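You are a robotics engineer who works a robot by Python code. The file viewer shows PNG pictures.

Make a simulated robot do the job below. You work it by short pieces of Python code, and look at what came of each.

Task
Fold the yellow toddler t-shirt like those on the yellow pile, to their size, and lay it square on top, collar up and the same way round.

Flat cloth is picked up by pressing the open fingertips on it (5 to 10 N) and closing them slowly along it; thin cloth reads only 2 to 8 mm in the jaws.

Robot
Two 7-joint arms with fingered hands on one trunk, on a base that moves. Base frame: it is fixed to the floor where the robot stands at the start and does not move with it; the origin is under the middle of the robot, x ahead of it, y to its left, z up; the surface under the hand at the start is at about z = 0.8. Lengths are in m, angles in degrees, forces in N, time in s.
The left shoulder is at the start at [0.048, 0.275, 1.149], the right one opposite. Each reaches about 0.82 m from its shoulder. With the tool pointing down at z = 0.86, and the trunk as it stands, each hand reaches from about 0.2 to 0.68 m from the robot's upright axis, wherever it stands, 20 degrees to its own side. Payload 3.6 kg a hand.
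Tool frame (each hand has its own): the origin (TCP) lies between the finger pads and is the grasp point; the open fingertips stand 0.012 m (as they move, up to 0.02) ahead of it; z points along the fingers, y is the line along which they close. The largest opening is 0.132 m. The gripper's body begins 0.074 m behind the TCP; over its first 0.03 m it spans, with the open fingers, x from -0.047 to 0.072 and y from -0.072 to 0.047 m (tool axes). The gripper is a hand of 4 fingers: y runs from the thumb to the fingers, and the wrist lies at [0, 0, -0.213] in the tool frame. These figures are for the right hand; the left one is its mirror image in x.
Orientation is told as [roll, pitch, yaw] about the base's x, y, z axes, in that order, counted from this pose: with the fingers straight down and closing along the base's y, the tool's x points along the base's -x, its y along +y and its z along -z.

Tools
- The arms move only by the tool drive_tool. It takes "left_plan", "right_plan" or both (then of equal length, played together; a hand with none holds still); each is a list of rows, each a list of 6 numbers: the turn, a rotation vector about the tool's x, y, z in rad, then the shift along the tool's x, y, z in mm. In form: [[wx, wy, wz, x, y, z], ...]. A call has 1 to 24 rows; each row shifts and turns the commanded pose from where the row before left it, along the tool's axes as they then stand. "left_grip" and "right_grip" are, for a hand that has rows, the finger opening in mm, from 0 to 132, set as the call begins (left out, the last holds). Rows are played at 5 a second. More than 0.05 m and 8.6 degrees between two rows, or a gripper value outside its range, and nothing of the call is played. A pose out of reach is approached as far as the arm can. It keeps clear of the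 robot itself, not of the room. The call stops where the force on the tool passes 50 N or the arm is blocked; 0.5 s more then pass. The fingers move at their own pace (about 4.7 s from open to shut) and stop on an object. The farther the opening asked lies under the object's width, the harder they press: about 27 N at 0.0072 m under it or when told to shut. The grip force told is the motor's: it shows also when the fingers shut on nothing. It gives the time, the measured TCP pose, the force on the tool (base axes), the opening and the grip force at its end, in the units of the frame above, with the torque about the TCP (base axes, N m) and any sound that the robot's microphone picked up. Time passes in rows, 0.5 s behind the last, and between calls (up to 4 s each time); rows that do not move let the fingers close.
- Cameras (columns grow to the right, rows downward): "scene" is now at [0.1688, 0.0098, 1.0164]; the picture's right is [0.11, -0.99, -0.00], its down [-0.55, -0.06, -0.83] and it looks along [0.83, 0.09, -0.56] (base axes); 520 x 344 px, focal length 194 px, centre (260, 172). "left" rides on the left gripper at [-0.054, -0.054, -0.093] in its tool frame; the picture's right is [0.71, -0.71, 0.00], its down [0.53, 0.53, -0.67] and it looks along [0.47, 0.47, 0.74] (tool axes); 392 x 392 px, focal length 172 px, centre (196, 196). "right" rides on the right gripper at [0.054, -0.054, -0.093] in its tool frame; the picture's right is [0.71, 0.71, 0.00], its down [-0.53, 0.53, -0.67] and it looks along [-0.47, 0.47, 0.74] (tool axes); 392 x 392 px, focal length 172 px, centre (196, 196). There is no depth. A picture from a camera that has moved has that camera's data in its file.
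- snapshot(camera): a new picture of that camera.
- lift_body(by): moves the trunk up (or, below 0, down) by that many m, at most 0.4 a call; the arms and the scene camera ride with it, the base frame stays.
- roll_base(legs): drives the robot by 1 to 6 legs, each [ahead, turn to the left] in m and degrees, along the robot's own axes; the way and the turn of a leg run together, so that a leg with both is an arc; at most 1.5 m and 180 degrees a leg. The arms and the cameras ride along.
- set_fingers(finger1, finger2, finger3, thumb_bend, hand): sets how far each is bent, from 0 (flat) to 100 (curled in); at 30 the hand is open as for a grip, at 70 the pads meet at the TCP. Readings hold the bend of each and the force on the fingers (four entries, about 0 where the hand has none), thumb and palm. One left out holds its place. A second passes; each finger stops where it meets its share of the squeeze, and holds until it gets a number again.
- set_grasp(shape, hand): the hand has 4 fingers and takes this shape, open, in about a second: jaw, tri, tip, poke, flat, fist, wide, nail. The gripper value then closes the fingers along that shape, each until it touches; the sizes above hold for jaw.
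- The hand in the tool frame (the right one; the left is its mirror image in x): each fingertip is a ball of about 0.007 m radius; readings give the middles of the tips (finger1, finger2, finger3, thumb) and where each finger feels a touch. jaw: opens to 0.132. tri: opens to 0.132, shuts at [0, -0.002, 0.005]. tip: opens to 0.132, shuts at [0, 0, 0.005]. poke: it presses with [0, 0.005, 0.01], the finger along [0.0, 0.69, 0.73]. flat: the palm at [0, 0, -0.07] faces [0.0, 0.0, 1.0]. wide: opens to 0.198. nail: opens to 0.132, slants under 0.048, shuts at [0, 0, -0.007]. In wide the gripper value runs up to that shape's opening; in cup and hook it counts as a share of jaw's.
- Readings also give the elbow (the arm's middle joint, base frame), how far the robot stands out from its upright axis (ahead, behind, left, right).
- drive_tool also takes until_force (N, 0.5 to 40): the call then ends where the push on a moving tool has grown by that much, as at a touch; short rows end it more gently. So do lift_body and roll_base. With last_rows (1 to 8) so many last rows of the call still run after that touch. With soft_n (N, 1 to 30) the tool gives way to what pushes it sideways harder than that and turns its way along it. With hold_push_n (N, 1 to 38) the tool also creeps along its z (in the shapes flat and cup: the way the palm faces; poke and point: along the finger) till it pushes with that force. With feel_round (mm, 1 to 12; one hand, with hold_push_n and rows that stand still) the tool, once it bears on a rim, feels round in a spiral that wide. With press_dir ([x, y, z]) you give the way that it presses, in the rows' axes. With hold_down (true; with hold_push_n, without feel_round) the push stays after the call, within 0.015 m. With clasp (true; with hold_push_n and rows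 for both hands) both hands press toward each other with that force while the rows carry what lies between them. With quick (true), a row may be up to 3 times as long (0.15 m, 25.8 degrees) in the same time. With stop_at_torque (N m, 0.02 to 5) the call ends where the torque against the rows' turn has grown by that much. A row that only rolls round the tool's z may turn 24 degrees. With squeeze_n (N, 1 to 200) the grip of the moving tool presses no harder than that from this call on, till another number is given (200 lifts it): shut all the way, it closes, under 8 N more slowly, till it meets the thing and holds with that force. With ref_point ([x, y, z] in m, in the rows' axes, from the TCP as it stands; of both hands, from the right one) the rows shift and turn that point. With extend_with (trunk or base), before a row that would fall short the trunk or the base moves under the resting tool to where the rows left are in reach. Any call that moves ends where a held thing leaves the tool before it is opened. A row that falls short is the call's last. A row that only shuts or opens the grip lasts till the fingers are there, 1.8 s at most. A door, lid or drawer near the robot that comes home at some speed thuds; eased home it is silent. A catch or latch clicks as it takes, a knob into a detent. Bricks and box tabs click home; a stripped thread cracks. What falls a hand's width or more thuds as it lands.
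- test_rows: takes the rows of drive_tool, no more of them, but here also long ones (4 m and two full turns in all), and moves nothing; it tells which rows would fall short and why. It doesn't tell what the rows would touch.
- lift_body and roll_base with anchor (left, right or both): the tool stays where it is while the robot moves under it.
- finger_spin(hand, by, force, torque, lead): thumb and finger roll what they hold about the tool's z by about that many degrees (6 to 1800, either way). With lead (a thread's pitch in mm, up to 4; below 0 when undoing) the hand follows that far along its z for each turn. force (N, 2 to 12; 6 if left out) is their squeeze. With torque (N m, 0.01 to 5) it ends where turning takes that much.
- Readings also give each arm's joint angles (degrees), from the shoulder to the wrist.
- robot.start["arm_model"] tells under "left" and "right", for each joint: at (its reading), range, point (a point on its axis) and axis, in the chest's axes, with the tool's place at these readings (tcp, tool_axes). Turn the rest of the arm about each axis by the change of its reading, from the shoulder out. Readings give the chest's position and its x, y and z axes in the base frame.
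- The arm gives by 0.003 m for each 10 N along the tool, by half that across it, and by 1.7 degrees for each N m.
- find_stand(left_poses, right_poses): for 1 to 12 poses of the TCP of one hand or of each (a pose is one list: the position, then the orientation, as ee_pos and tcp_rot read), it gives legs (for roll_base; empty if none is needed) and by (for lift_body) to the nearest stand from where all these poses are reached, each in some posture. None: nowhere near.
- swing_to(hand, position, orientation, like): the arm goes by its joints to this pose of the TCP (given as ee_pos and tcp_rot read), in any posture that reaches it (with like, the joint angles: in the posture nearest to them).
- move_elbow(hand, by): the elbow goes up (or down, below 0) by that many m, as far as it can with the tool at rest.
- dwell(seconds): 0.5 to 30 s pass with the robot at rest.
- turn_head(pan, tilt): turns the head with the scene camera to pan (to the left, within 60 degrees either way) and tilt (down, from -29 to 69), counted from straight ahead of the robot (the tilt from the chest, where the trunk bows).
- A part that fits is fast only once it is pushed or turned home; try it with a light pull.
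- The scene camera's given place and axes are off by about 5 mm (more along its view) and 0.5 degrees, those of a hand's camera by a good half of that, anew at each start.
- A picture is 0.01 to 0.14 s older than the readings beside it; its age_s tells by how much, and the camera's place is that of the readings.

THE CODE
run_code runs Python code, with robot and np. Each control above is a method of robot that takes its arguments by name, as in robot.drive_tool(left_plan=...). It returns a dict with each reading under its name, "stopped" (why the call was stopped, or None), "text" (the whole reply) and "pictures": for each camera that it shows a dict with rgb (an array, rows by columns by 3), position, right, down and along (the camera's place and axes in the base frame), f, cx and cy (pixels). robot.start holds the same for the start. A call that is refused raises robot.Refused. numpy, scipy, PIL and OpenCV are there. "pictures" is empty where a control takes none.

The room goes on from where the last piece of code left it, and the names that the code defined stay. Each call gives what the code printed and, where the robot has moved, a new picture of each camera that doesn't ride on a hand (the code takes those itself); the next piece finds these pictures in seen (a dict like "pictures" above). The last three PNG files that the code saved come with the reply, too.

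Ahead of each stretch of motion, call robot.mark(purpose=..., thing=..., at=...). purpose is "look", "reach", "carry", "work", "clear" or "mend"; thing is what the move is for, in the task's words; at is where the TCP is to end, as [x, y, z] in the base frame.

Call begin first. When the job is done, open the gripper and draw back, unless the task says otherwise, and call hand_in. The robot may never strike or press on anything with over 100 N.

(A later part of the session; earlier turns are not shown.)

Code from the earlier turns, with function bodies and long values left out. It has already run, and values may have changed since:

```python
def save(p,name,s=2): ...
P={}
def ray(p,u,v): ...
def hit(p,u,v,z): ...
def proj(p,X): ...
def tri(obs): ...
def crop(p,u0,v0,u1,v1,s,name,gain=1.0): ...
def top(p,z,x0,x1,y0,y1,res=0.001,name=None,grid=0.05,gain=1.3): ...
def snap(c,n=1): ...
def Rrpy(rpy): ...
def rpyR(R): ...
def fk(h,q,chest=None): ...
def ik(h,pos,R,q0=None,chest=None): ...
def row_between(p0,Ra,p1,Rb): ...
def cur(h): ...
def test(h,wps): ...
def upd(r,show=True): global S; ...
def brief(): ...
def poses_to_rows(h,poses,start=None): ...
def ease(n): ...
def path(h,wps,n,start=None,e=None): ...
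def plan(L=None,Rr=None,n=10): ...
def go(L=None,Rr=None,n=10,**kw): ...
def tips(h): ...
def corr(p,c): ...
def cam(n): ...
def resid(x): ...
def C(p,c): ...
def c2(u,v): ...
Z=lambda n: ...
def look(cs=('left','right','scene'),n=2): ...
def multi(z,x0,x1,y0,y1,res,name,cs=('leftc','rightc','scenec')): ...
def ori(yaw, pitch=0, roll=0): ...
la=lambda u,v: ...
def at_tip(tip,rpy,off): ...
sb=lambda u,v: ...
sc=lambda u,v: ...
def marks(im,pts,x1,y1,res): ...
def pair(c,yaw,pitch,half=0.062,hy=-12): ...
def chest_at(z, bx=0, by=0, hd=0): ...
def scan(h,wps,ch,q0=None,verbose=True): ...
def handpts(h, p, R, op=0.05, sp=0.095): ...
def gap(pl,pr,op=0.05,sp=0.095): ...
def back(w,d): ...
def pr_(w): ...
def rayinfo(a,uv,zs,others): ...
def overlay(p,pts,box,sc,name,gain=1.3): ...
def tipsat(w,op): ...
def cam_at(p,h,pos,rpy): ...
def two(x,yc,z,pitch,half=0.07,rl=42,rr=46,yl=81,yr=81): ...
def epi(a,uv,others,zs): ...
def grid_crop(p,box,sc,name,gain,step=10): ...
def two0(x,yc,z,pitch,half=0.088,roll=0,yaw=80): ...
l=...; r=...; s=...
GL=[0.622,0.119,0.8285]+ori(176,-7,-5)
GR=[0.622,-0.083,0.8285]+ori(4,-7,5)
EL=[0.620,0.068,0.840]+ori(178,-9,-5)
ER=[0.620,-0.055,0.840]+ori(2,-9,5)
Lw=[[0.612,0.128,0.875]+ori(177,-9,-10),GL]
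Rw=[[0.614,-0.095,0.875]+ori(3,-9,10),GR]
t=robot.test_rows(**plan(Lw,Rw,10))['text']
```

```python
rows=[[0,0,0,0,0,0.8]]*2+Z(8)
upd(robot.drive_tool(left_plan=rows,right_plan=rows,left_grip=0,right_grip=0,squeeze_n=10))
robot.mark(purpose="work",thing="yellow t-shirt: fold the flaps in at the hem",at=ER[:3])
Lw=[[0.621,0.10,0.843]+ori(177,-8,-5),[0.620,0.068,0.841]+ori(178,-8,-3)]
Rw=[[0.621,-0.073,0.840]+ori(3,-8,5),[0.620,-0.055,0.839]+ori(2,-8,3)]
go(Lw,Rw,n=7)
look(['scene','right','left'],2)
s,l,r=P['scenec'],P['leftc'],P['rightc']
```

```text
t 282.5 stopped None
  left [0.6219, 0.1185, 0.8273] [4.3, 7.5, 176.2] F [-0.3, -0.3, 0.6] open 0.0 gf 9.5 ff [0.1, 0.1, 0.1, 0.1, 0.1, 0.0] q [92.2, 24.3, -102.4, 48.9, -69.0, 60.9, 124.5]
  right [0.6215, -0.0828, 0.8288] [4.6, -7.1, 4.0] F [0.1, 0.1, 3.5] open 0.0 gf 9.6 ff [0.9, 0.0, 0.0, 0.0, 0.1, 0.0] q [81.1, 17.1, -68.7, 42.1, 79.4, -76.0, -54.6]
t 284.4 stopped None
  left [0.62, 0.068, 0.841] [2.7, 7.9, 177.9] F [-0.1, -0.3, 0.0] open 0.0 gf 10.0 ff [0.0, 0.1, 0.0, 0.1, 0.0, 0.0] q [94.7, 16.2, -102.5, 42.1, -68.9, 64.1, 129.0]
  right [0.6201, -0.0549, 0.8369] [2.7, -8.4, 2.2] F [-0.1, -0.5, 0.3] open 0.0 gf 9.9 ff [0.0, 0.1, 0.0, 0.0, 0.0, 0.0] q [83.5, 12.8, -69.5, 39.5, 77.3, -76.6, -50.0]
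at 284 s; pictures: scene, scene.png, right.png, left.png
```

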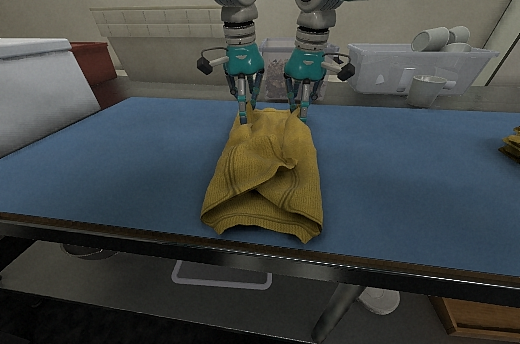

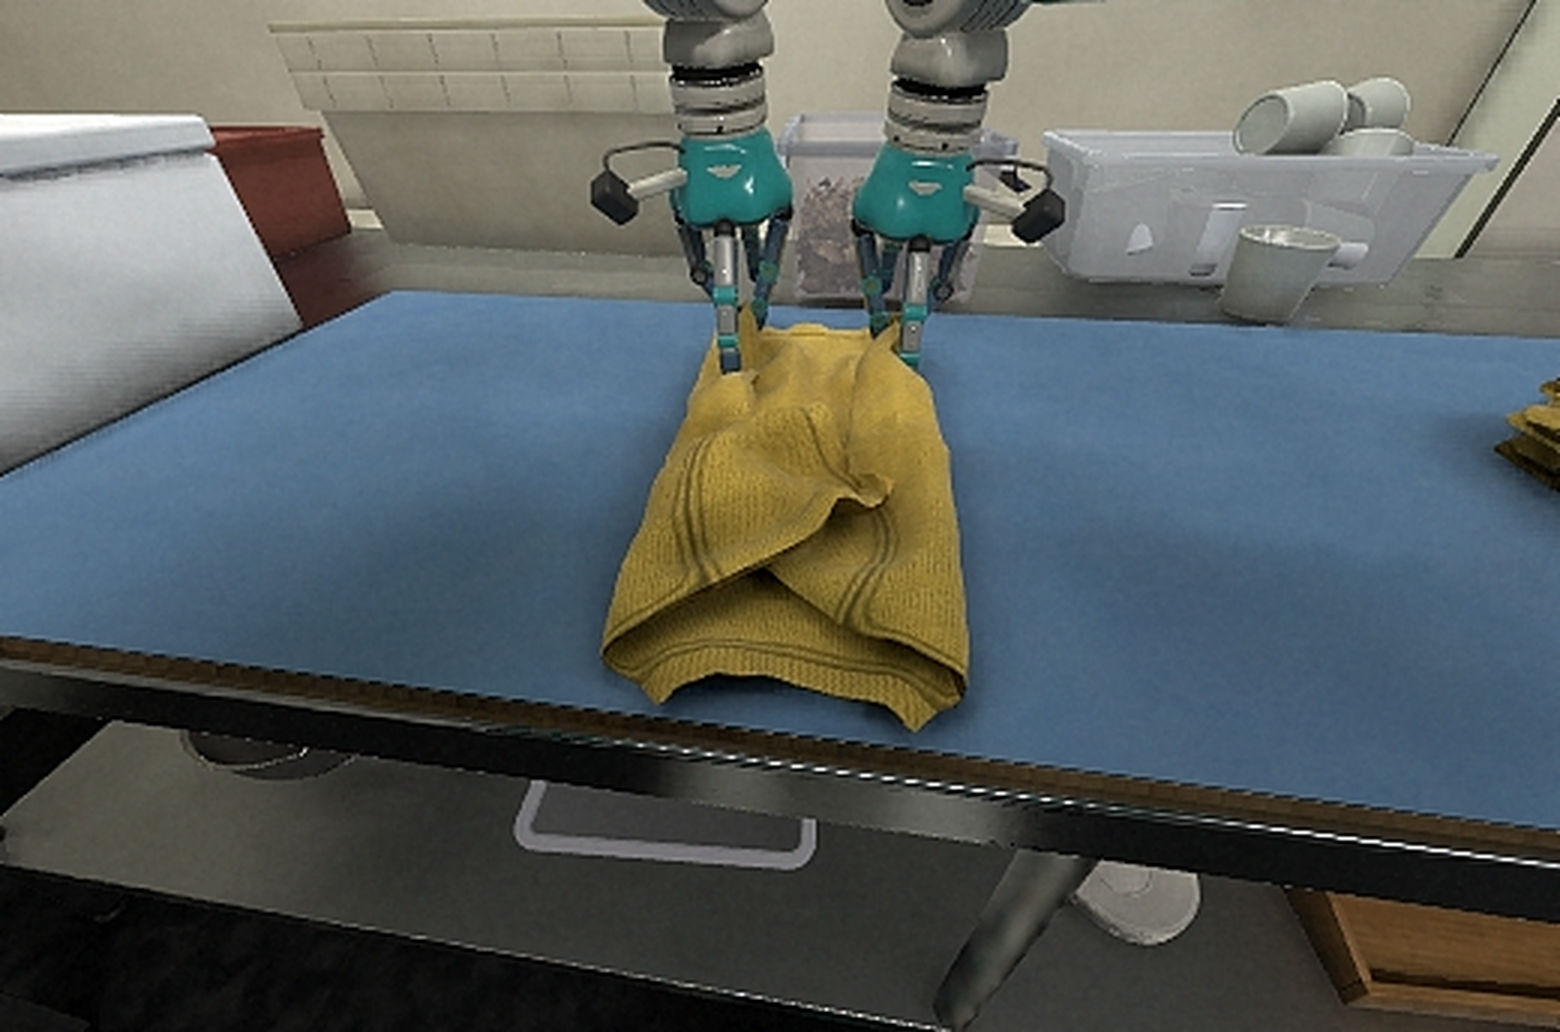

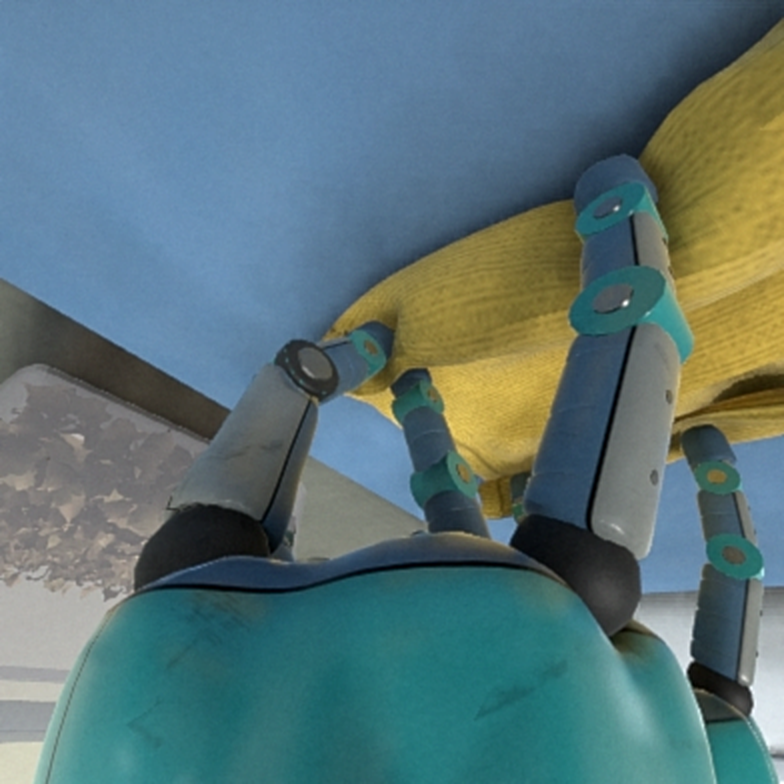

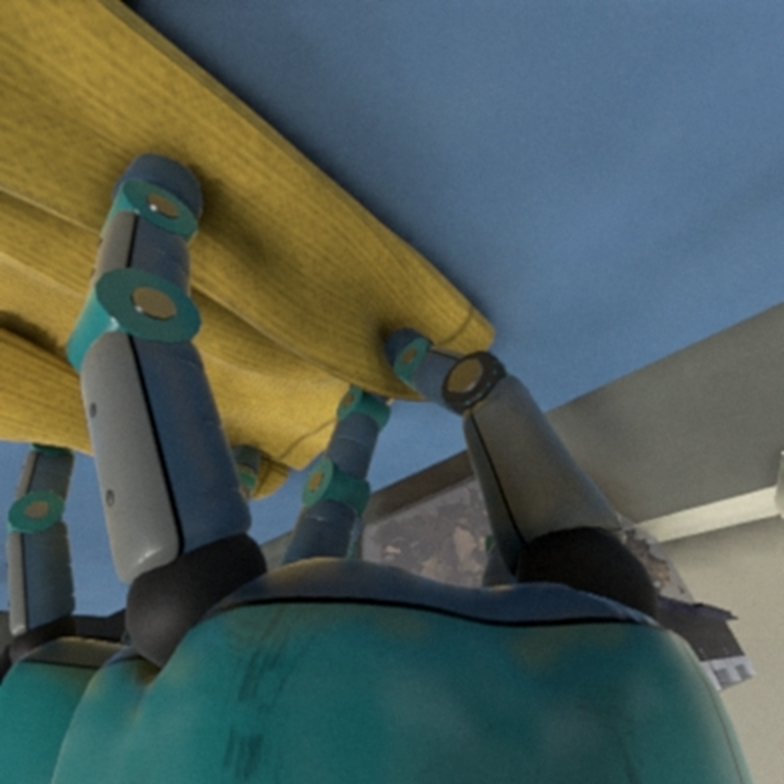

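```python
look(['scene','right','left'],2)
s,l,r=P['scenec'],P['leftc'],P['rightc']
for uv in [(60,0),(120,50),(175,100),(215,137),(247,166)]:
    print('l',uv,np.round(hit(l,*uv,0.816),3),np.round(hit(l,*uv,0.824),3))
for uv in [(392,12),(345,48),(285,101),(240,113),(200,133),(165,163)]:
    print('r',uv,np.round(hit(r,*uv,0.816),3),np.round(hit(r,*uv,0.824),3))
top(s,0.822,0.26,0.72,-0.2,0.2,0.0007,'a.png',gain=1.7)
```

```text
l (60, 0) [0.525 0.092 0.816] [0.527 0.095 0.824]
l (120, 50) [0.548 0.093 0.816] [0.549 0.096 0.824]
l (175, 100) [0.581 0.093 0.816] [0.579 0.096 0.824]
l (215, 137) [0.615 0.093 0.816] [0.611 0.095 0.824]
l (247, 166) [0.654 0.092 0.816] [0.647 0.095 0.824]
r (392, 12) [ 0.506 -0.064  0.816] [ 0.509 -0.068  0.824]
r (345, 48) [ 0.521 -0.063  0.816] [ 0.524 -0.067  0.824]
r (285, 101) [ 0.549 -0.058  0.816] [ 0.55  -0.062  0.824]
r (240, 113) [ 0.572 -0.068  0.816] [ 0.57  -0.071  0.824]
r (200, 133) [ 0.598 -0.074  0.816] [ 0.595 -0.077  0.824]
r (165, 163) [ 0.636 -0.072  0.816] [ 0.63  -0.075  0.824]
at 284 s; pictures: right.png, left.png, a.png
```

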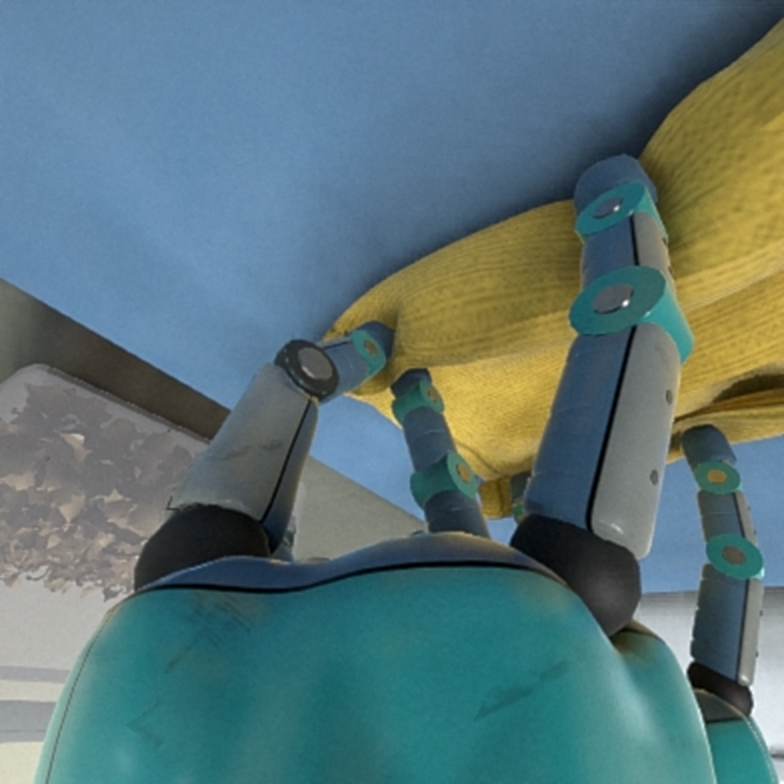

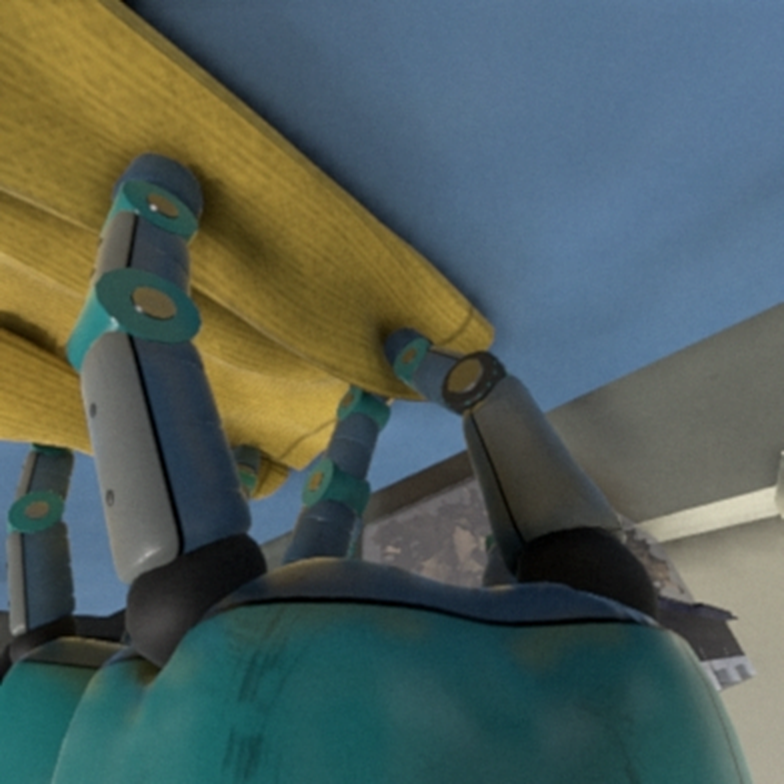

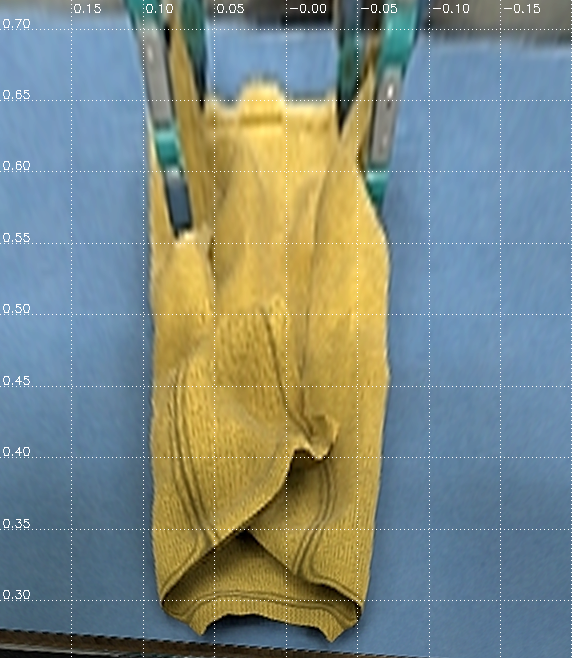

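```python
oL=ori(178,-7,-26);oR=ori(2,-7,26);offT=[0,-0.015,0.005]
Lw=[at_tip([0.621,0.074,0.834],ori(178,-8,-15),offT),at_tip([0.621,0.060,0.826],oL,offT)]
Rw=[at_tip([0.621,-0.061,0.832],ori(2,-8,15),offT),at_tip([0.621,-0.047,0.826],oR,offT)]
g=[gap(a,b,0.016,0.095) for a,b in zip(path('left',Lw,8),path('right',Rw,8))];print(np.round(g,3))
t=robot.test_rows(**plan(Lw,Rw,8))['text'];print(t)
if t.startswith('every') and min(g)>0.005:
    upd(robot.drive_tool(left_plan=Z(1),right_plan=Z(1),left_grip=16,right_grip=16))
    go(Lw,Rw,n=8)
    look(['scene','right','left'],2)
    s,l,r=P['scenec'],P['leftc'],P['rightc']
```

```text
[0.022 0.024 0.025 0.026 0.026 0.025 0.023 0.022]
every row is in reach
left fingertips at the last pose, as now bent (base frame): [[0.544, 0.049, 0.823], [0.62, 0.039, 0.83], [0.694, 0.045, 0.844], [0.621, 0.05, 0.827]]
right fingertips at the last pose, as now bent (base frame): [[0.545, -0.036, 0.823], [0.619, -0.026, 0.831], [0.693, -0.031, 0.844], [0.62, -0.038, 0.827]]
t 285.8 stopped None
  left [0.62, 0.0681, 0.8409] [2.7, 7.9, 177.9] F [-0.1, -0.3, -0.1] open 0.0148 gf 0.1 ff [0.0, 0.0, 0.0, 0.0, 0.0, 0.1] q [94.7, 16.2, -102.5, 42.2, -68.9, 64.1, 129.0]
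  right [0.6201, -0.0547, 0.8367] [2.7, -8.4, 2.2] F [0.1, -0.2, 0.4] open 0.0168 gf 0.0 ff [0.0, 0.0, 0.0, 0.0, 0.1, 0.0] q [83.4, 12.8, -69.4, 39.5, 77.3, -76.6, -50.0]
t 287.9 stopped None
  left [0.6193, 0.0486, 0.8377] [25.9, 8.1, 178.3] F [-0.2, -0.2, -0.2] open 0.0144 gf 0.0 ff [0.1, 0.0, 0.0, 0.0, 0.0, 0.0] q [86.3, 25.1, -90.4, 48.8, -60.9, 53.1, 116.8]
  right [0.6191, -0.0355, 0.837] [25.8, -7.7, 1.7] F [-0.1, -0.5, 0.3] open 0.0168 gf 0.0 ff [0.1, 0.1, 0.1, 0.1, 0.1, 0.0] q [74.8, 18.9, -57.6, 45.8, 86.4, -67.7, -59.5]
at 289 s; pictures: scene, scene.png, right.png, left.png
```

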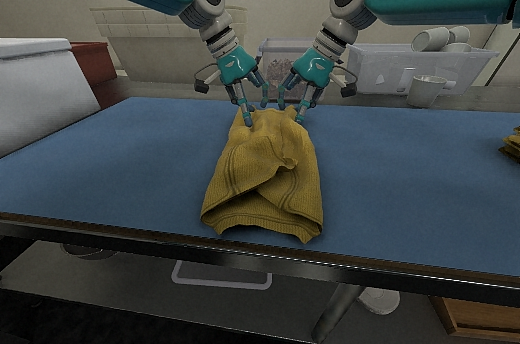

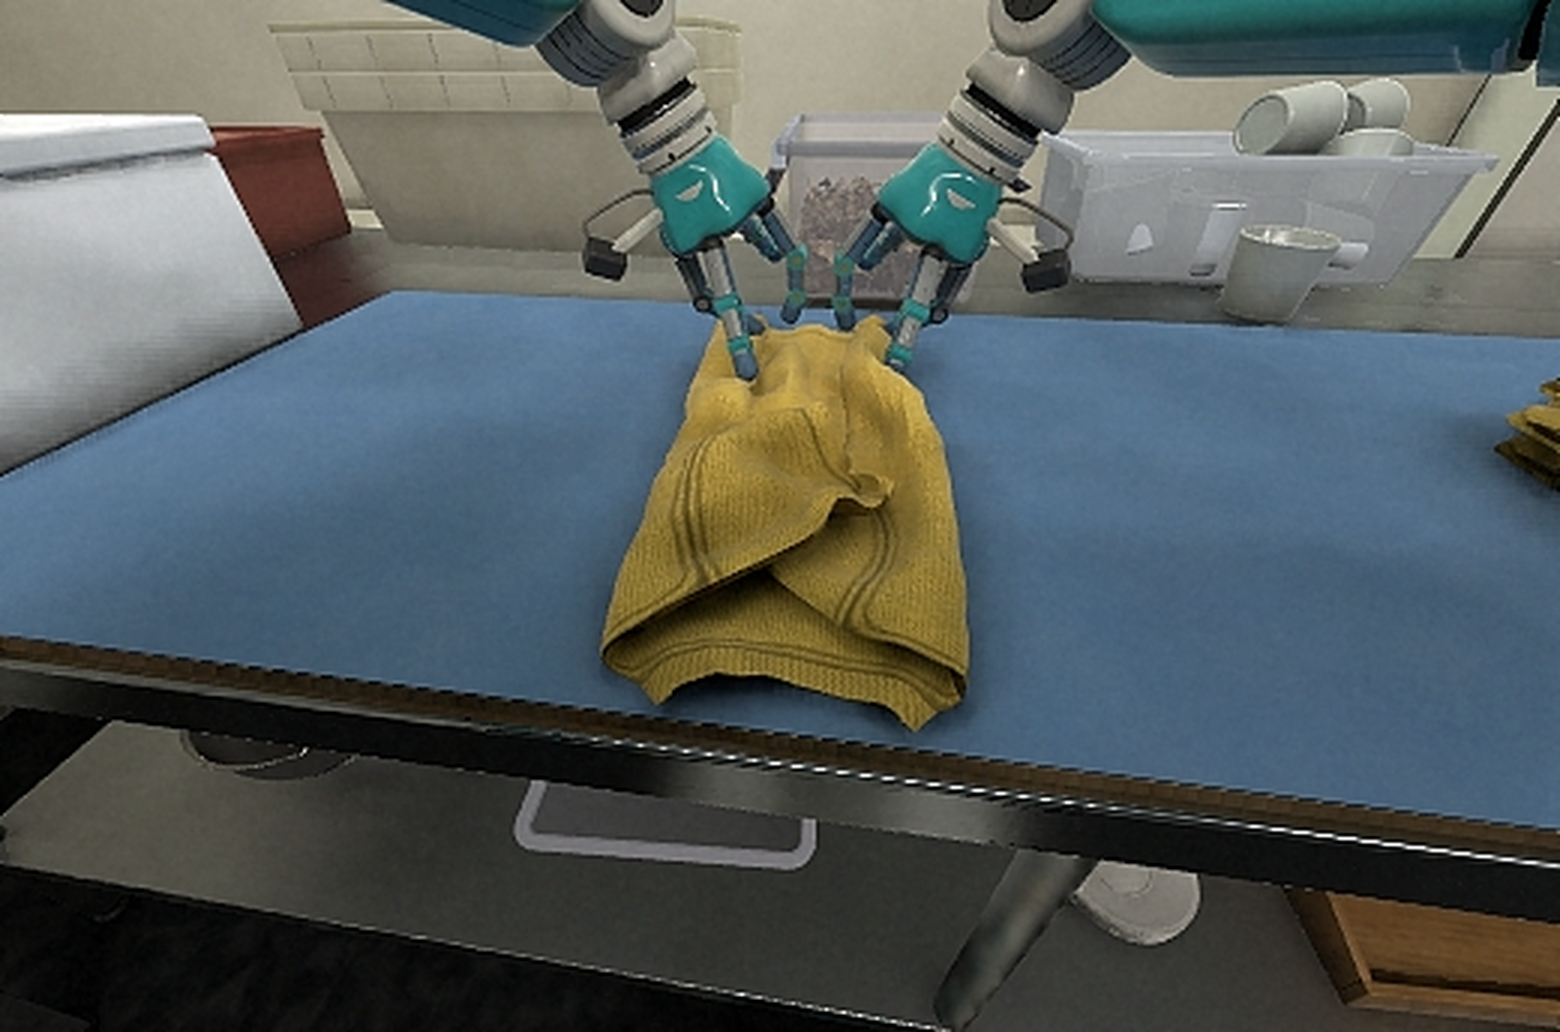

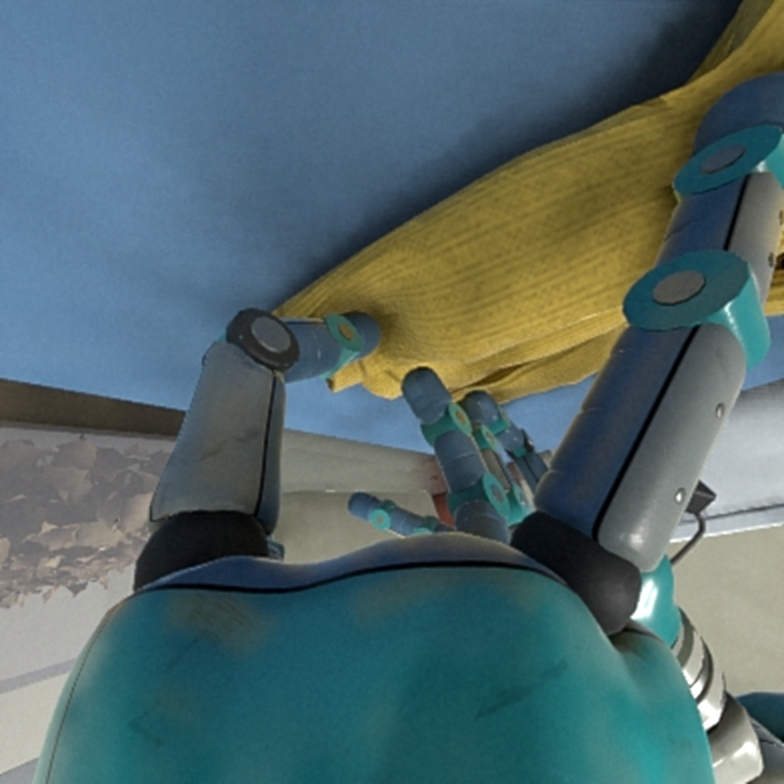

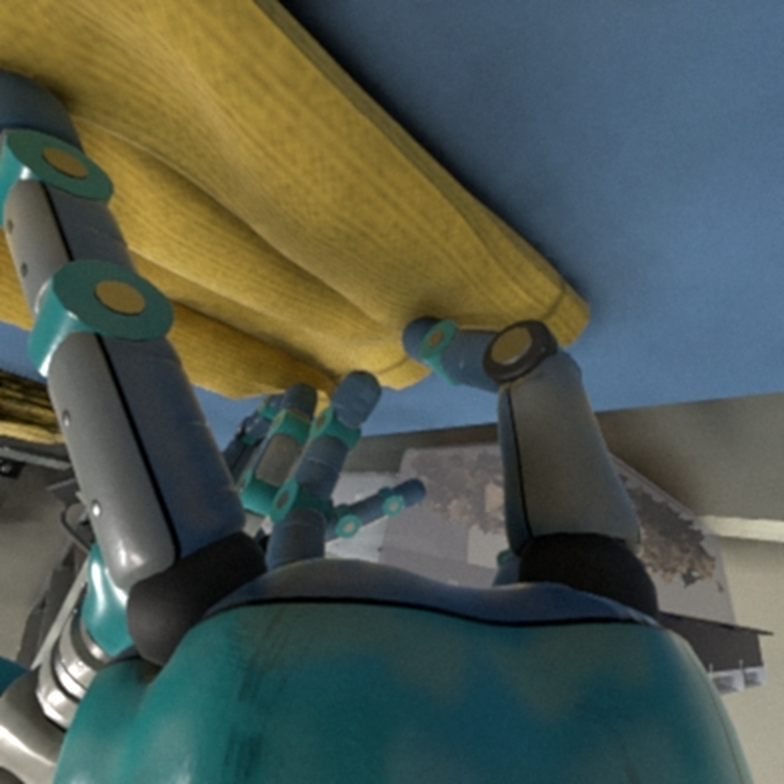

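```python
for uv in [(130,0),(175,50),(220,88),(260,120),(294,153)]:
    print('l',uv,np.round(hit(l,*uv,0.816),3),np.round(hit(l,*uv,0.824),3))
for uv in [(370,0),(345,42),(310,54),(255,80),(200,113),(160,138),(135,160)]:
    print('r',uv,np.round(hit(r,*uv,0.816),3),np.round(hit(r,*uv,0.824),3))
grid_crop(s,(205,95,335,175),8,'a.png',1.7)
print(tips('left'),tips('right'))
```

```text
l (130, 0) [0.549 0.093 0.816] [0.551 0.098 0.824]
l (175, 50) [0.567 0.092 0.816] [0.567 0.097 0.824]
l (220, 88) [0.589 0.095 0.816] [0.586 0.099 0.824]
l (260, 120) [0.614 0.098 0.816] [0.608 0.102 0.824]
l (294, 153) [0.646 0.1   0.816] [0.637 0.104 0.824]
r (370, 0) [ 0.513 -0.053  0.816] [ 0.518 -0.061  0.824]
r (345, 42) [ 0.52  -0.043  0.816] [ 0.524 -0.051  0.824]
r (310, 54) [ 0.534 -0.049  0.816] [ 0.536 -0.057  0.824]
r (255, 80) [ 0.557 -0.057  0.816] [ 0.557 -0.064  0.824]
r (200, 113) [ 0.587 -0.062  0.816] [ 0.584 -0.069  0.824]
r (160, 138) [ 0.614 -0.067  0.816] [ 0.609 -0.073  0.824]
r (135, 160) [ 0.641 -0.066  0.816] [ 0.632 -0.073  0.824]
[[0.52367666 0.05621945 0.83238767]
 [0.61879496 0.03222892 0.83854426]
 [0.71391329 0.05079964 0.8592501 ]
 [0.62129922 0.05919432 0.82586727]] [[ 0.52288391 -0.04200123  0.8325047 ]
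 [ 0.61765059 -0.02033414  0.83990963]
 [ 0.71312674 -0.03649454  0.85783299]
 [ 0.62076733 -0.04607551  0.82550136]]
at 289 s; pictures: a.png
```

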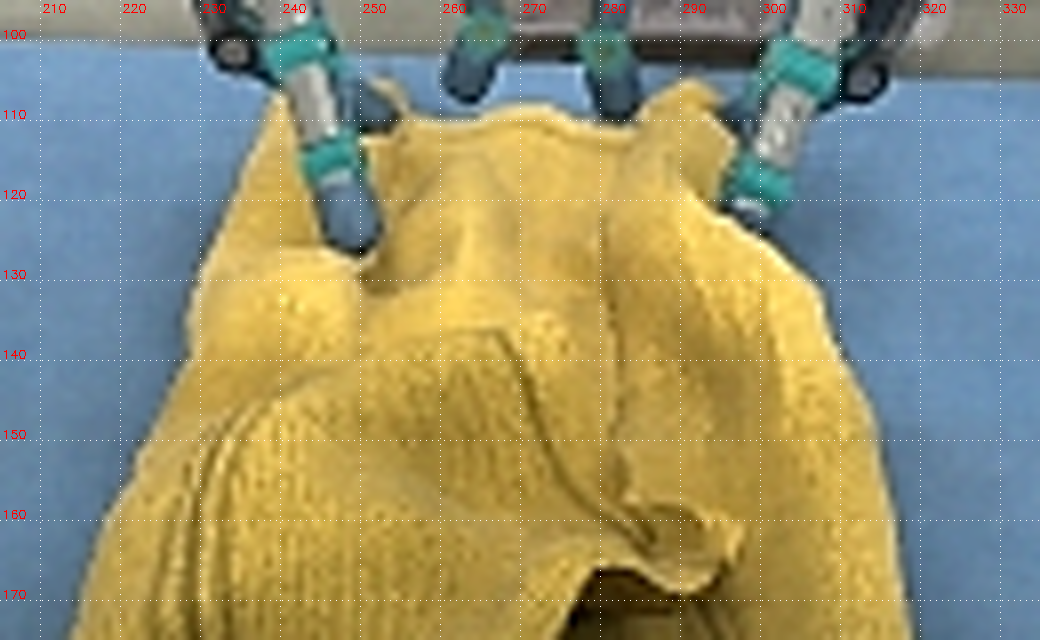

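```python
robot.mark(purpose="work",thing="yellow t-shirt: crease the side folds",at=[0.635,-0.05,0.835])
oL=ori(180,-2,-26);oR=ori(0,-2,26)
Lw=[at_tip([0.623,0.064,0.845],ori(179,-4,-26),offT),at_tip([0.628,0.087,0.850],oL,offT)]
Rw=[at_tip([0.623,-0.048,0.845],ori(1,-4,26),offT),at_tip([0.628,-0.058,0.850],oR,offT)]
t=robot.test_rows(**plan(Lw,Rw,5))['text'];print(t)
if t.startswith('every'):
    go(Lw,Rw,n=5)
    look(['scene','right','left'],2)
    s,l,r=P['scenec'],P['leftc'],P['rightc']
```

```text
every row is in reach
left fingertips at the last pose, as now bent (base frame): [[0.531, 0.08, 0.865], [0.627, 0.06, 0.861], [0.723, 0.079, 0.872], [0.628, 0.087, 0.848]]
right fingertips at the last pose, as now bent (base frame): [[0.531, -0.051, 0.866], [0.627, -0.031, 0.864], [0.723, -0.051, 0.873], [0.628, -0.058, 0.85]]
t 290.9 stopped None
  left [0.6276, 0.0755, 0.8601] [26.0, 2.0, 180.0] F [-0.2, -0.8, -0.3] open 0.0144 gf 0.0 ff [0.0, 0.0, 0.1, 0.1, 0.0, 0.0] q [87.2, 23.8, -87.8, 38.5, -56.1, 64.4, 112.4]
  right [0.6274, -0.0462, 0.8618] [26.0, -2.2, 0.1] F [-0.1, -0.2, 0.1] open 0.0168 gf 0.1 ff [0.0, 0.1, 0.0, 0.1, 0.0, 0.0] q [79.6, 15.9, -54.9, 33.7, 90.4, -74.6, -63.8]
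at 291 s; pictures: scene, scene.png, right.png, left.png
```

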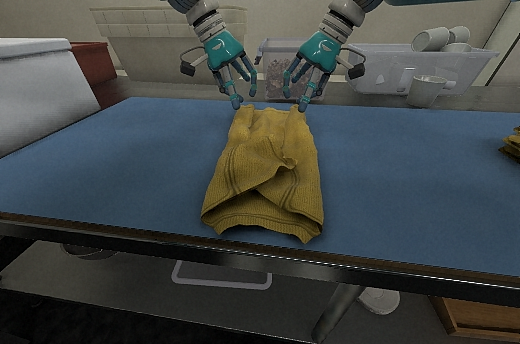

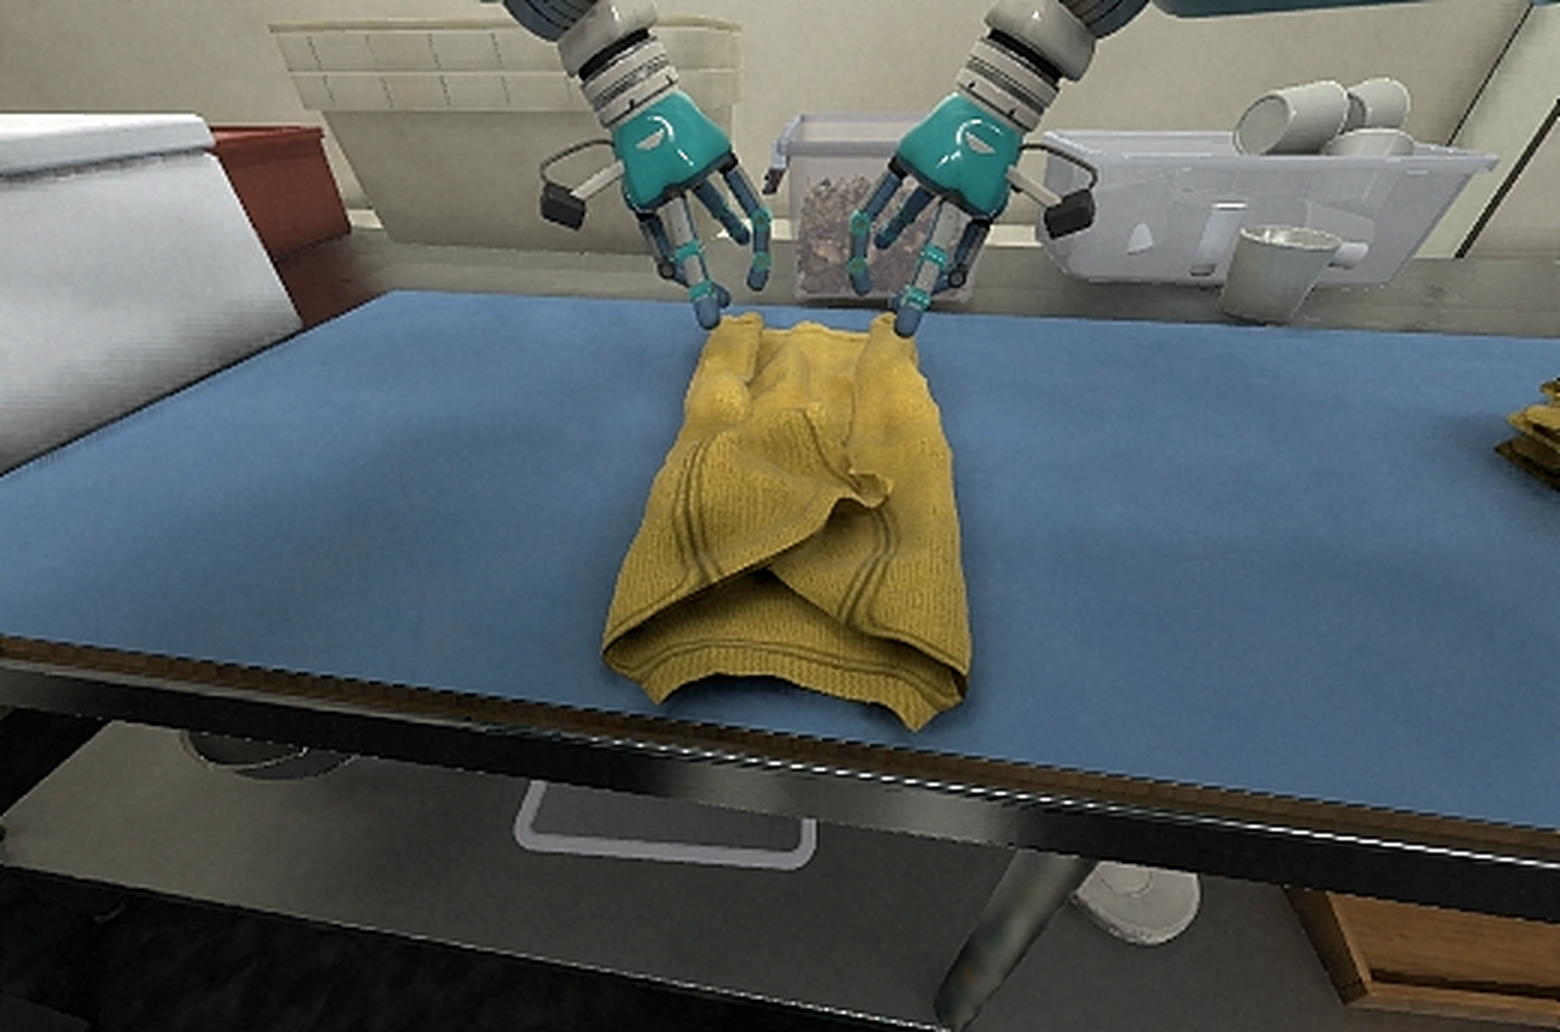

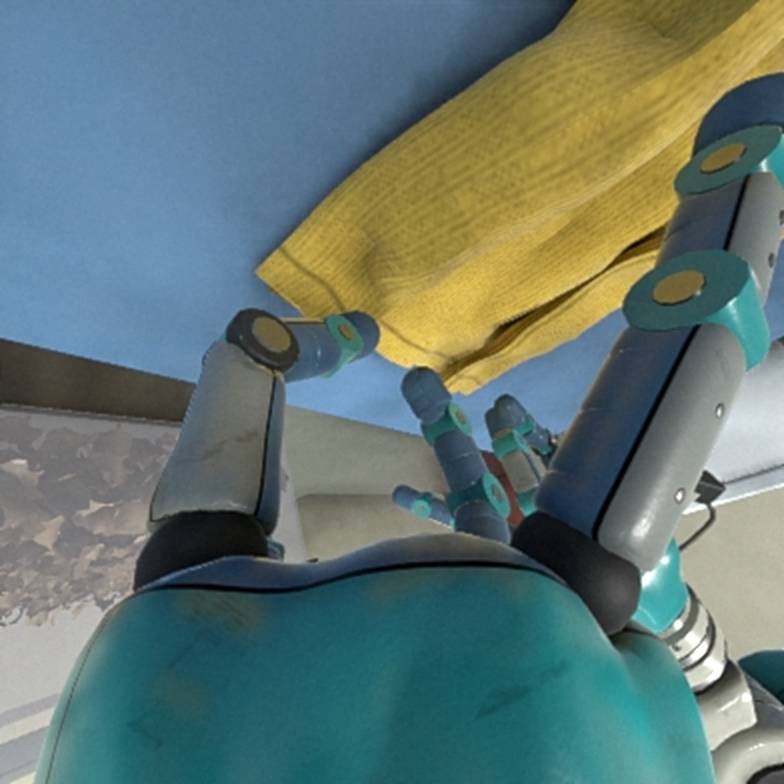

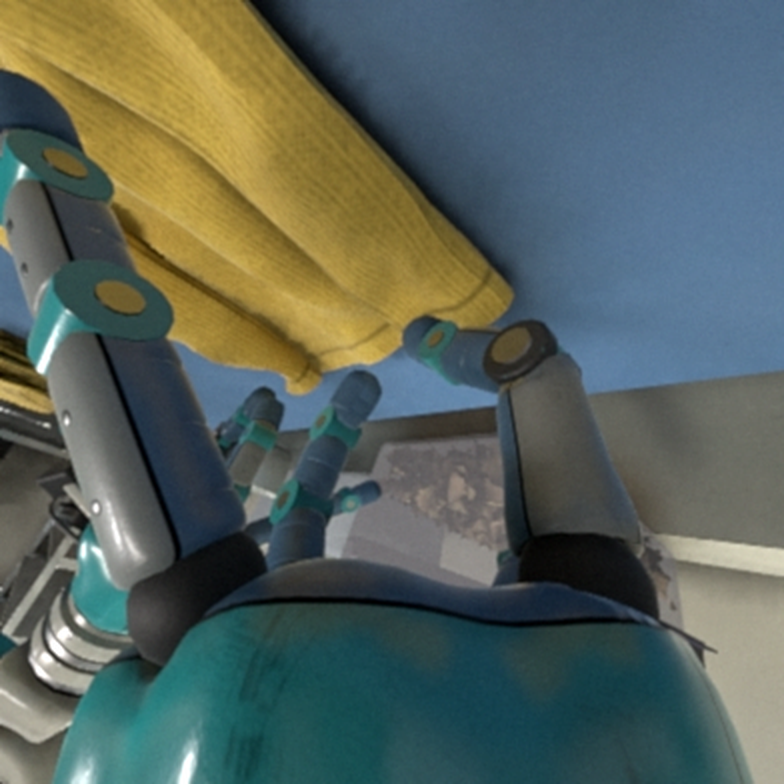

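```python
for uv in [(125,0),(160,45),(200,85),(256,145)]: print('l',np.round(hit(l,*uv,0.82),3),end=' ')
for uv in [(288,0),(265,21),(200,68),(165,97),(128,136)]: print('r',np.round(hit(r,*uv,0.82),3),end=' ')
print()
Lw=[at_tip([0.630,0.090,0.824],oL,offT)];Rw=[at_tip([0.630,-0.063,0.824],oR,offT)]
go(Lw,Rw,n=4)
upd(robot.drive_tool(left_plan=Z(3),right_plan=Z(3),hold_push_n=3))
tl,tr=tips('left')[3],tips('right')[3];print(tl,tr)
look(['scene','right','left'],2)
```

```text
l [0.545 0.101 0.82 ] l [0.565 0.099 0.82 ] l [0.591 0.101 0.82 ] l [0.646 0.103 0.82 ] r [ 0.533 -0.064  0.82 ] r [ 0.544 -0.066  0.82 ] r [ 0.581 -0.075  0.82 ] r [ 0.605 -0.08   0.82 ] r [ 0.643 -0.082  0.82 ] 
t 292.2 stopped None
  left [0.6294, 0.0789, 0.8349] [26.0, 2.0, 179.9] F [-0.4, -0.4, 0.2] open 0.0144 gf 0.1 ff [0.0, 0.0, 0.0, 0.0, 0.0, 0.1] q [84.8, 21.2, -87.6, 33.6, -56.0, 64.1, 108.9]
  right [0.6296, -0.0521, 0.8348] [26.0, -1.6, 0.1] F [-0.1, -0.3, 0.3] open 0.0168 gf 0.1 ff [0.0, 0.0, 0.1, 0.0, 0.0, 0.0] q [79.0, 12.7, -54.3, 25.7, 90.5, -73.5, -69.5]
t 293.2 stopped None
  left [0.6298, 0.0774, 0.832] [25.9, 2.0, 179.9] F [-0.1, -0.3, 0.1] open 0.0144 gf 0.0 ff [0.0, 0.1, 0.1, 0.0, 0.0, 0.0] q [84.6, 20.4, -87.6, 32.5, -56.0, 64.1, 108.5]
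  right [0.6297, -0.0513, 0.8318] [25.9, -1.6, 0.2] F [-0.3, -0.9, 1.2] open 0.0168 gf 0.0 ff [0.1, 0.1, 0.0, 0.0, 0.1, 0.1] q [79.2, 12.0, -54.2, 24.4, 90.5, -73.2, -70.2]
[0.63039426 0.08749783 0.82121804] [ 0.62994026 -0.06251604  0.82101887]
at 294 s; pictures: scene, scene.png, right.png, left.png
```

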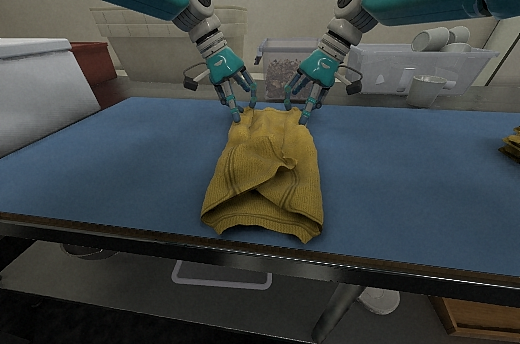

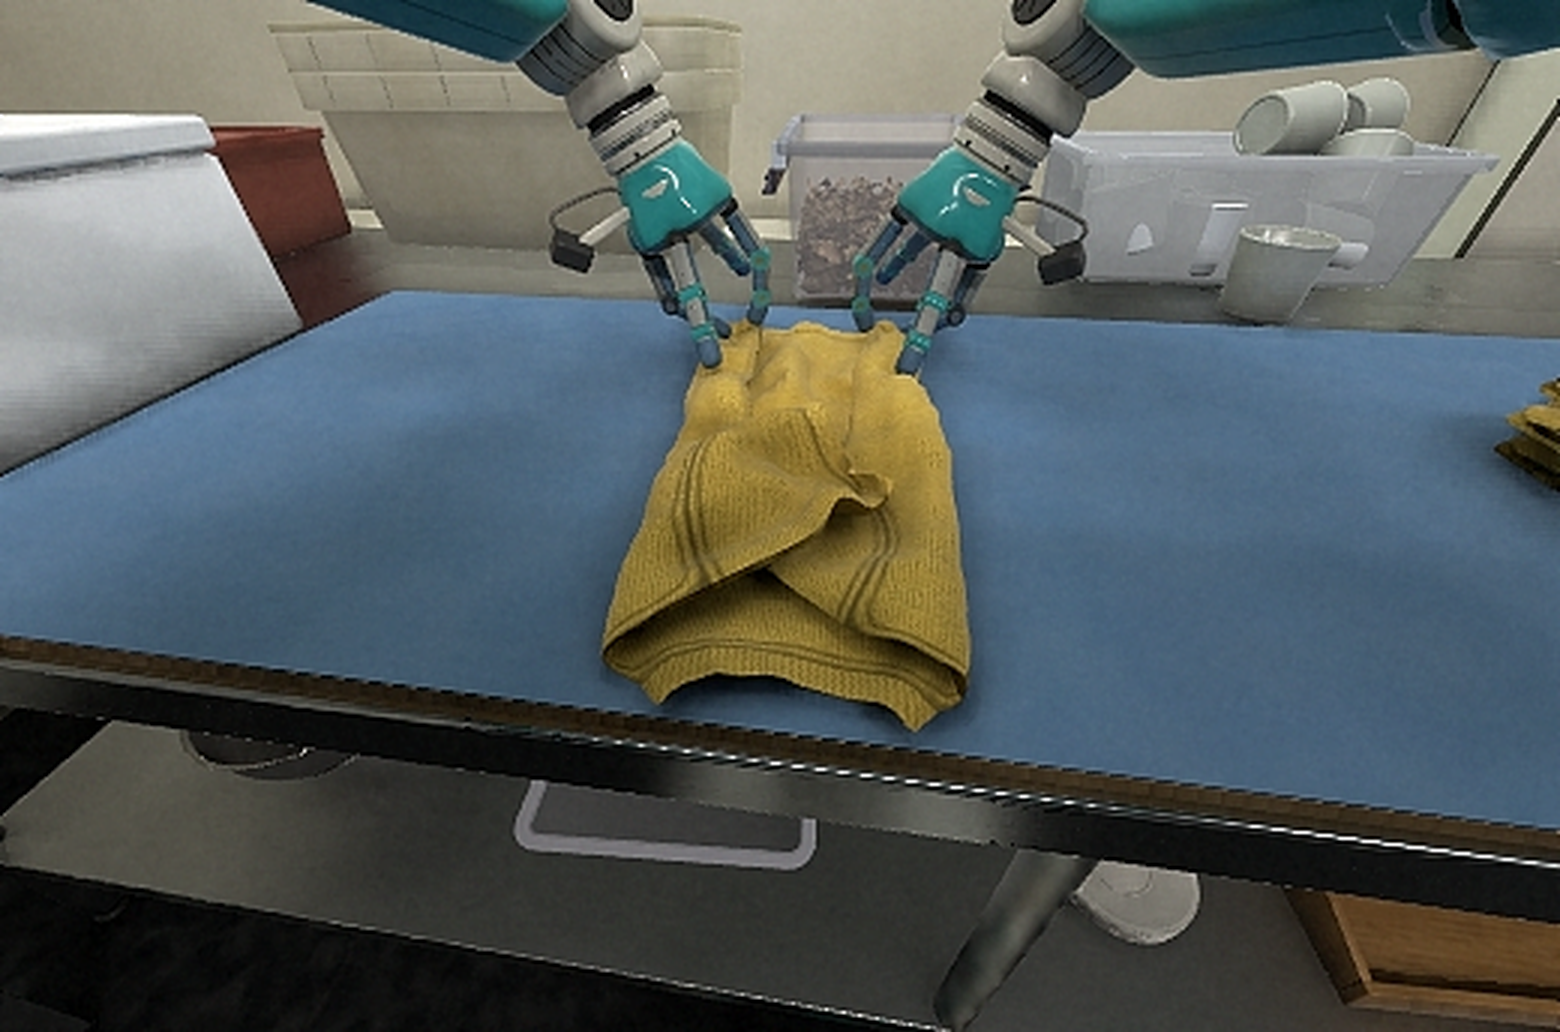

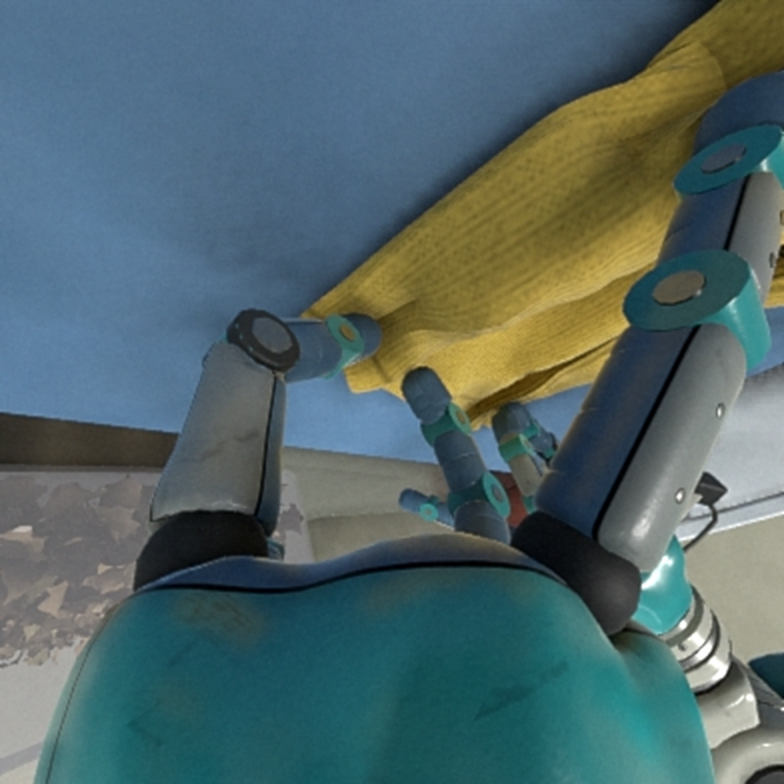

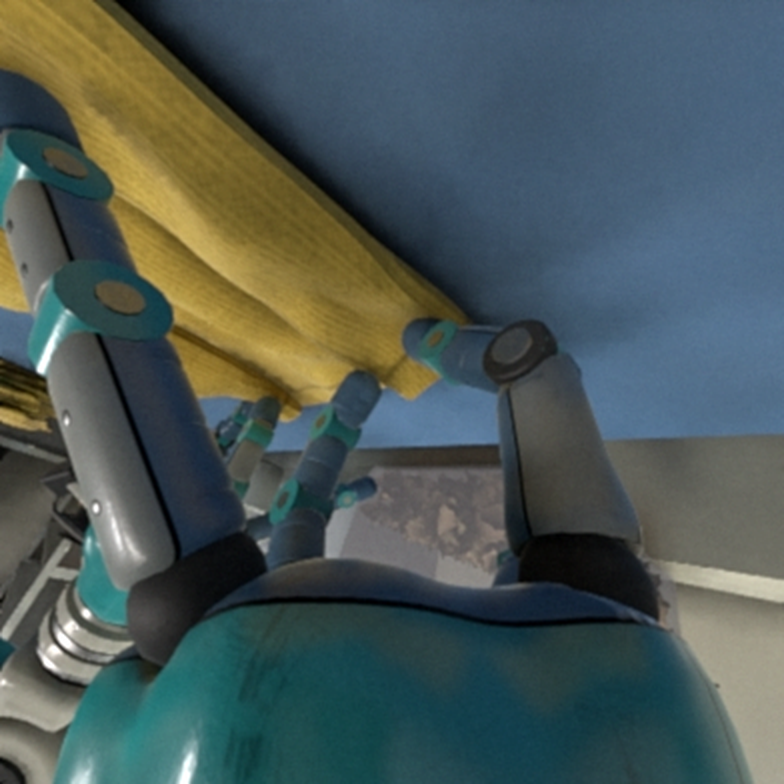

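```python
robot.mark(purpose="work",thing="yellow t-shirt: crease the side folds",at=[0.36,-0.05,0.835])
oL=ori(180,0,-26);oR=ori(0,0,26)
Lw=[at_tip([0.615,0.089,0.8225],oL,offT),at_tip([0.53,0.087,0.8225],oL,offT)]
Rw=[at_tip([0.615,-0.064,0.824],oR,offT),at_tip([0.53,-0.057,0.824],oR,offT)]
go(Lw,Rw,n=9)
look(['scene','right','left'],2)
s,l,r=P['scenec'],P['leftc'],P['rightc']
```

```text
t 295.7 stopped None
  left [0.529, 0.0759, 0.8333] [26.1, -0.1, -180.0] F [0.4, -0.6, -0.2] open 0.0144 gf 0.1 ff [0.0, 0.0, 0.0, 0.0, 0.1, 0.0] q [87.0, 39.8, -94.6, 78.6, -63.6, 48.3, 133.8]
  right [0.5302, -0.045, 0.8346] [26.1, -0.2, -0.3] F [0.0, -0.1, 0.2] open 0.0156 gf 0.2 ff [0.1, 0.0, 0.1, 0.0, 0.1, 0.0] q [66.8, 30.0, -57.9, 75.7, 84.5, -71.8, -38.4]
at 296 s; pictures: scene, scene.png, right.png, left.png
```

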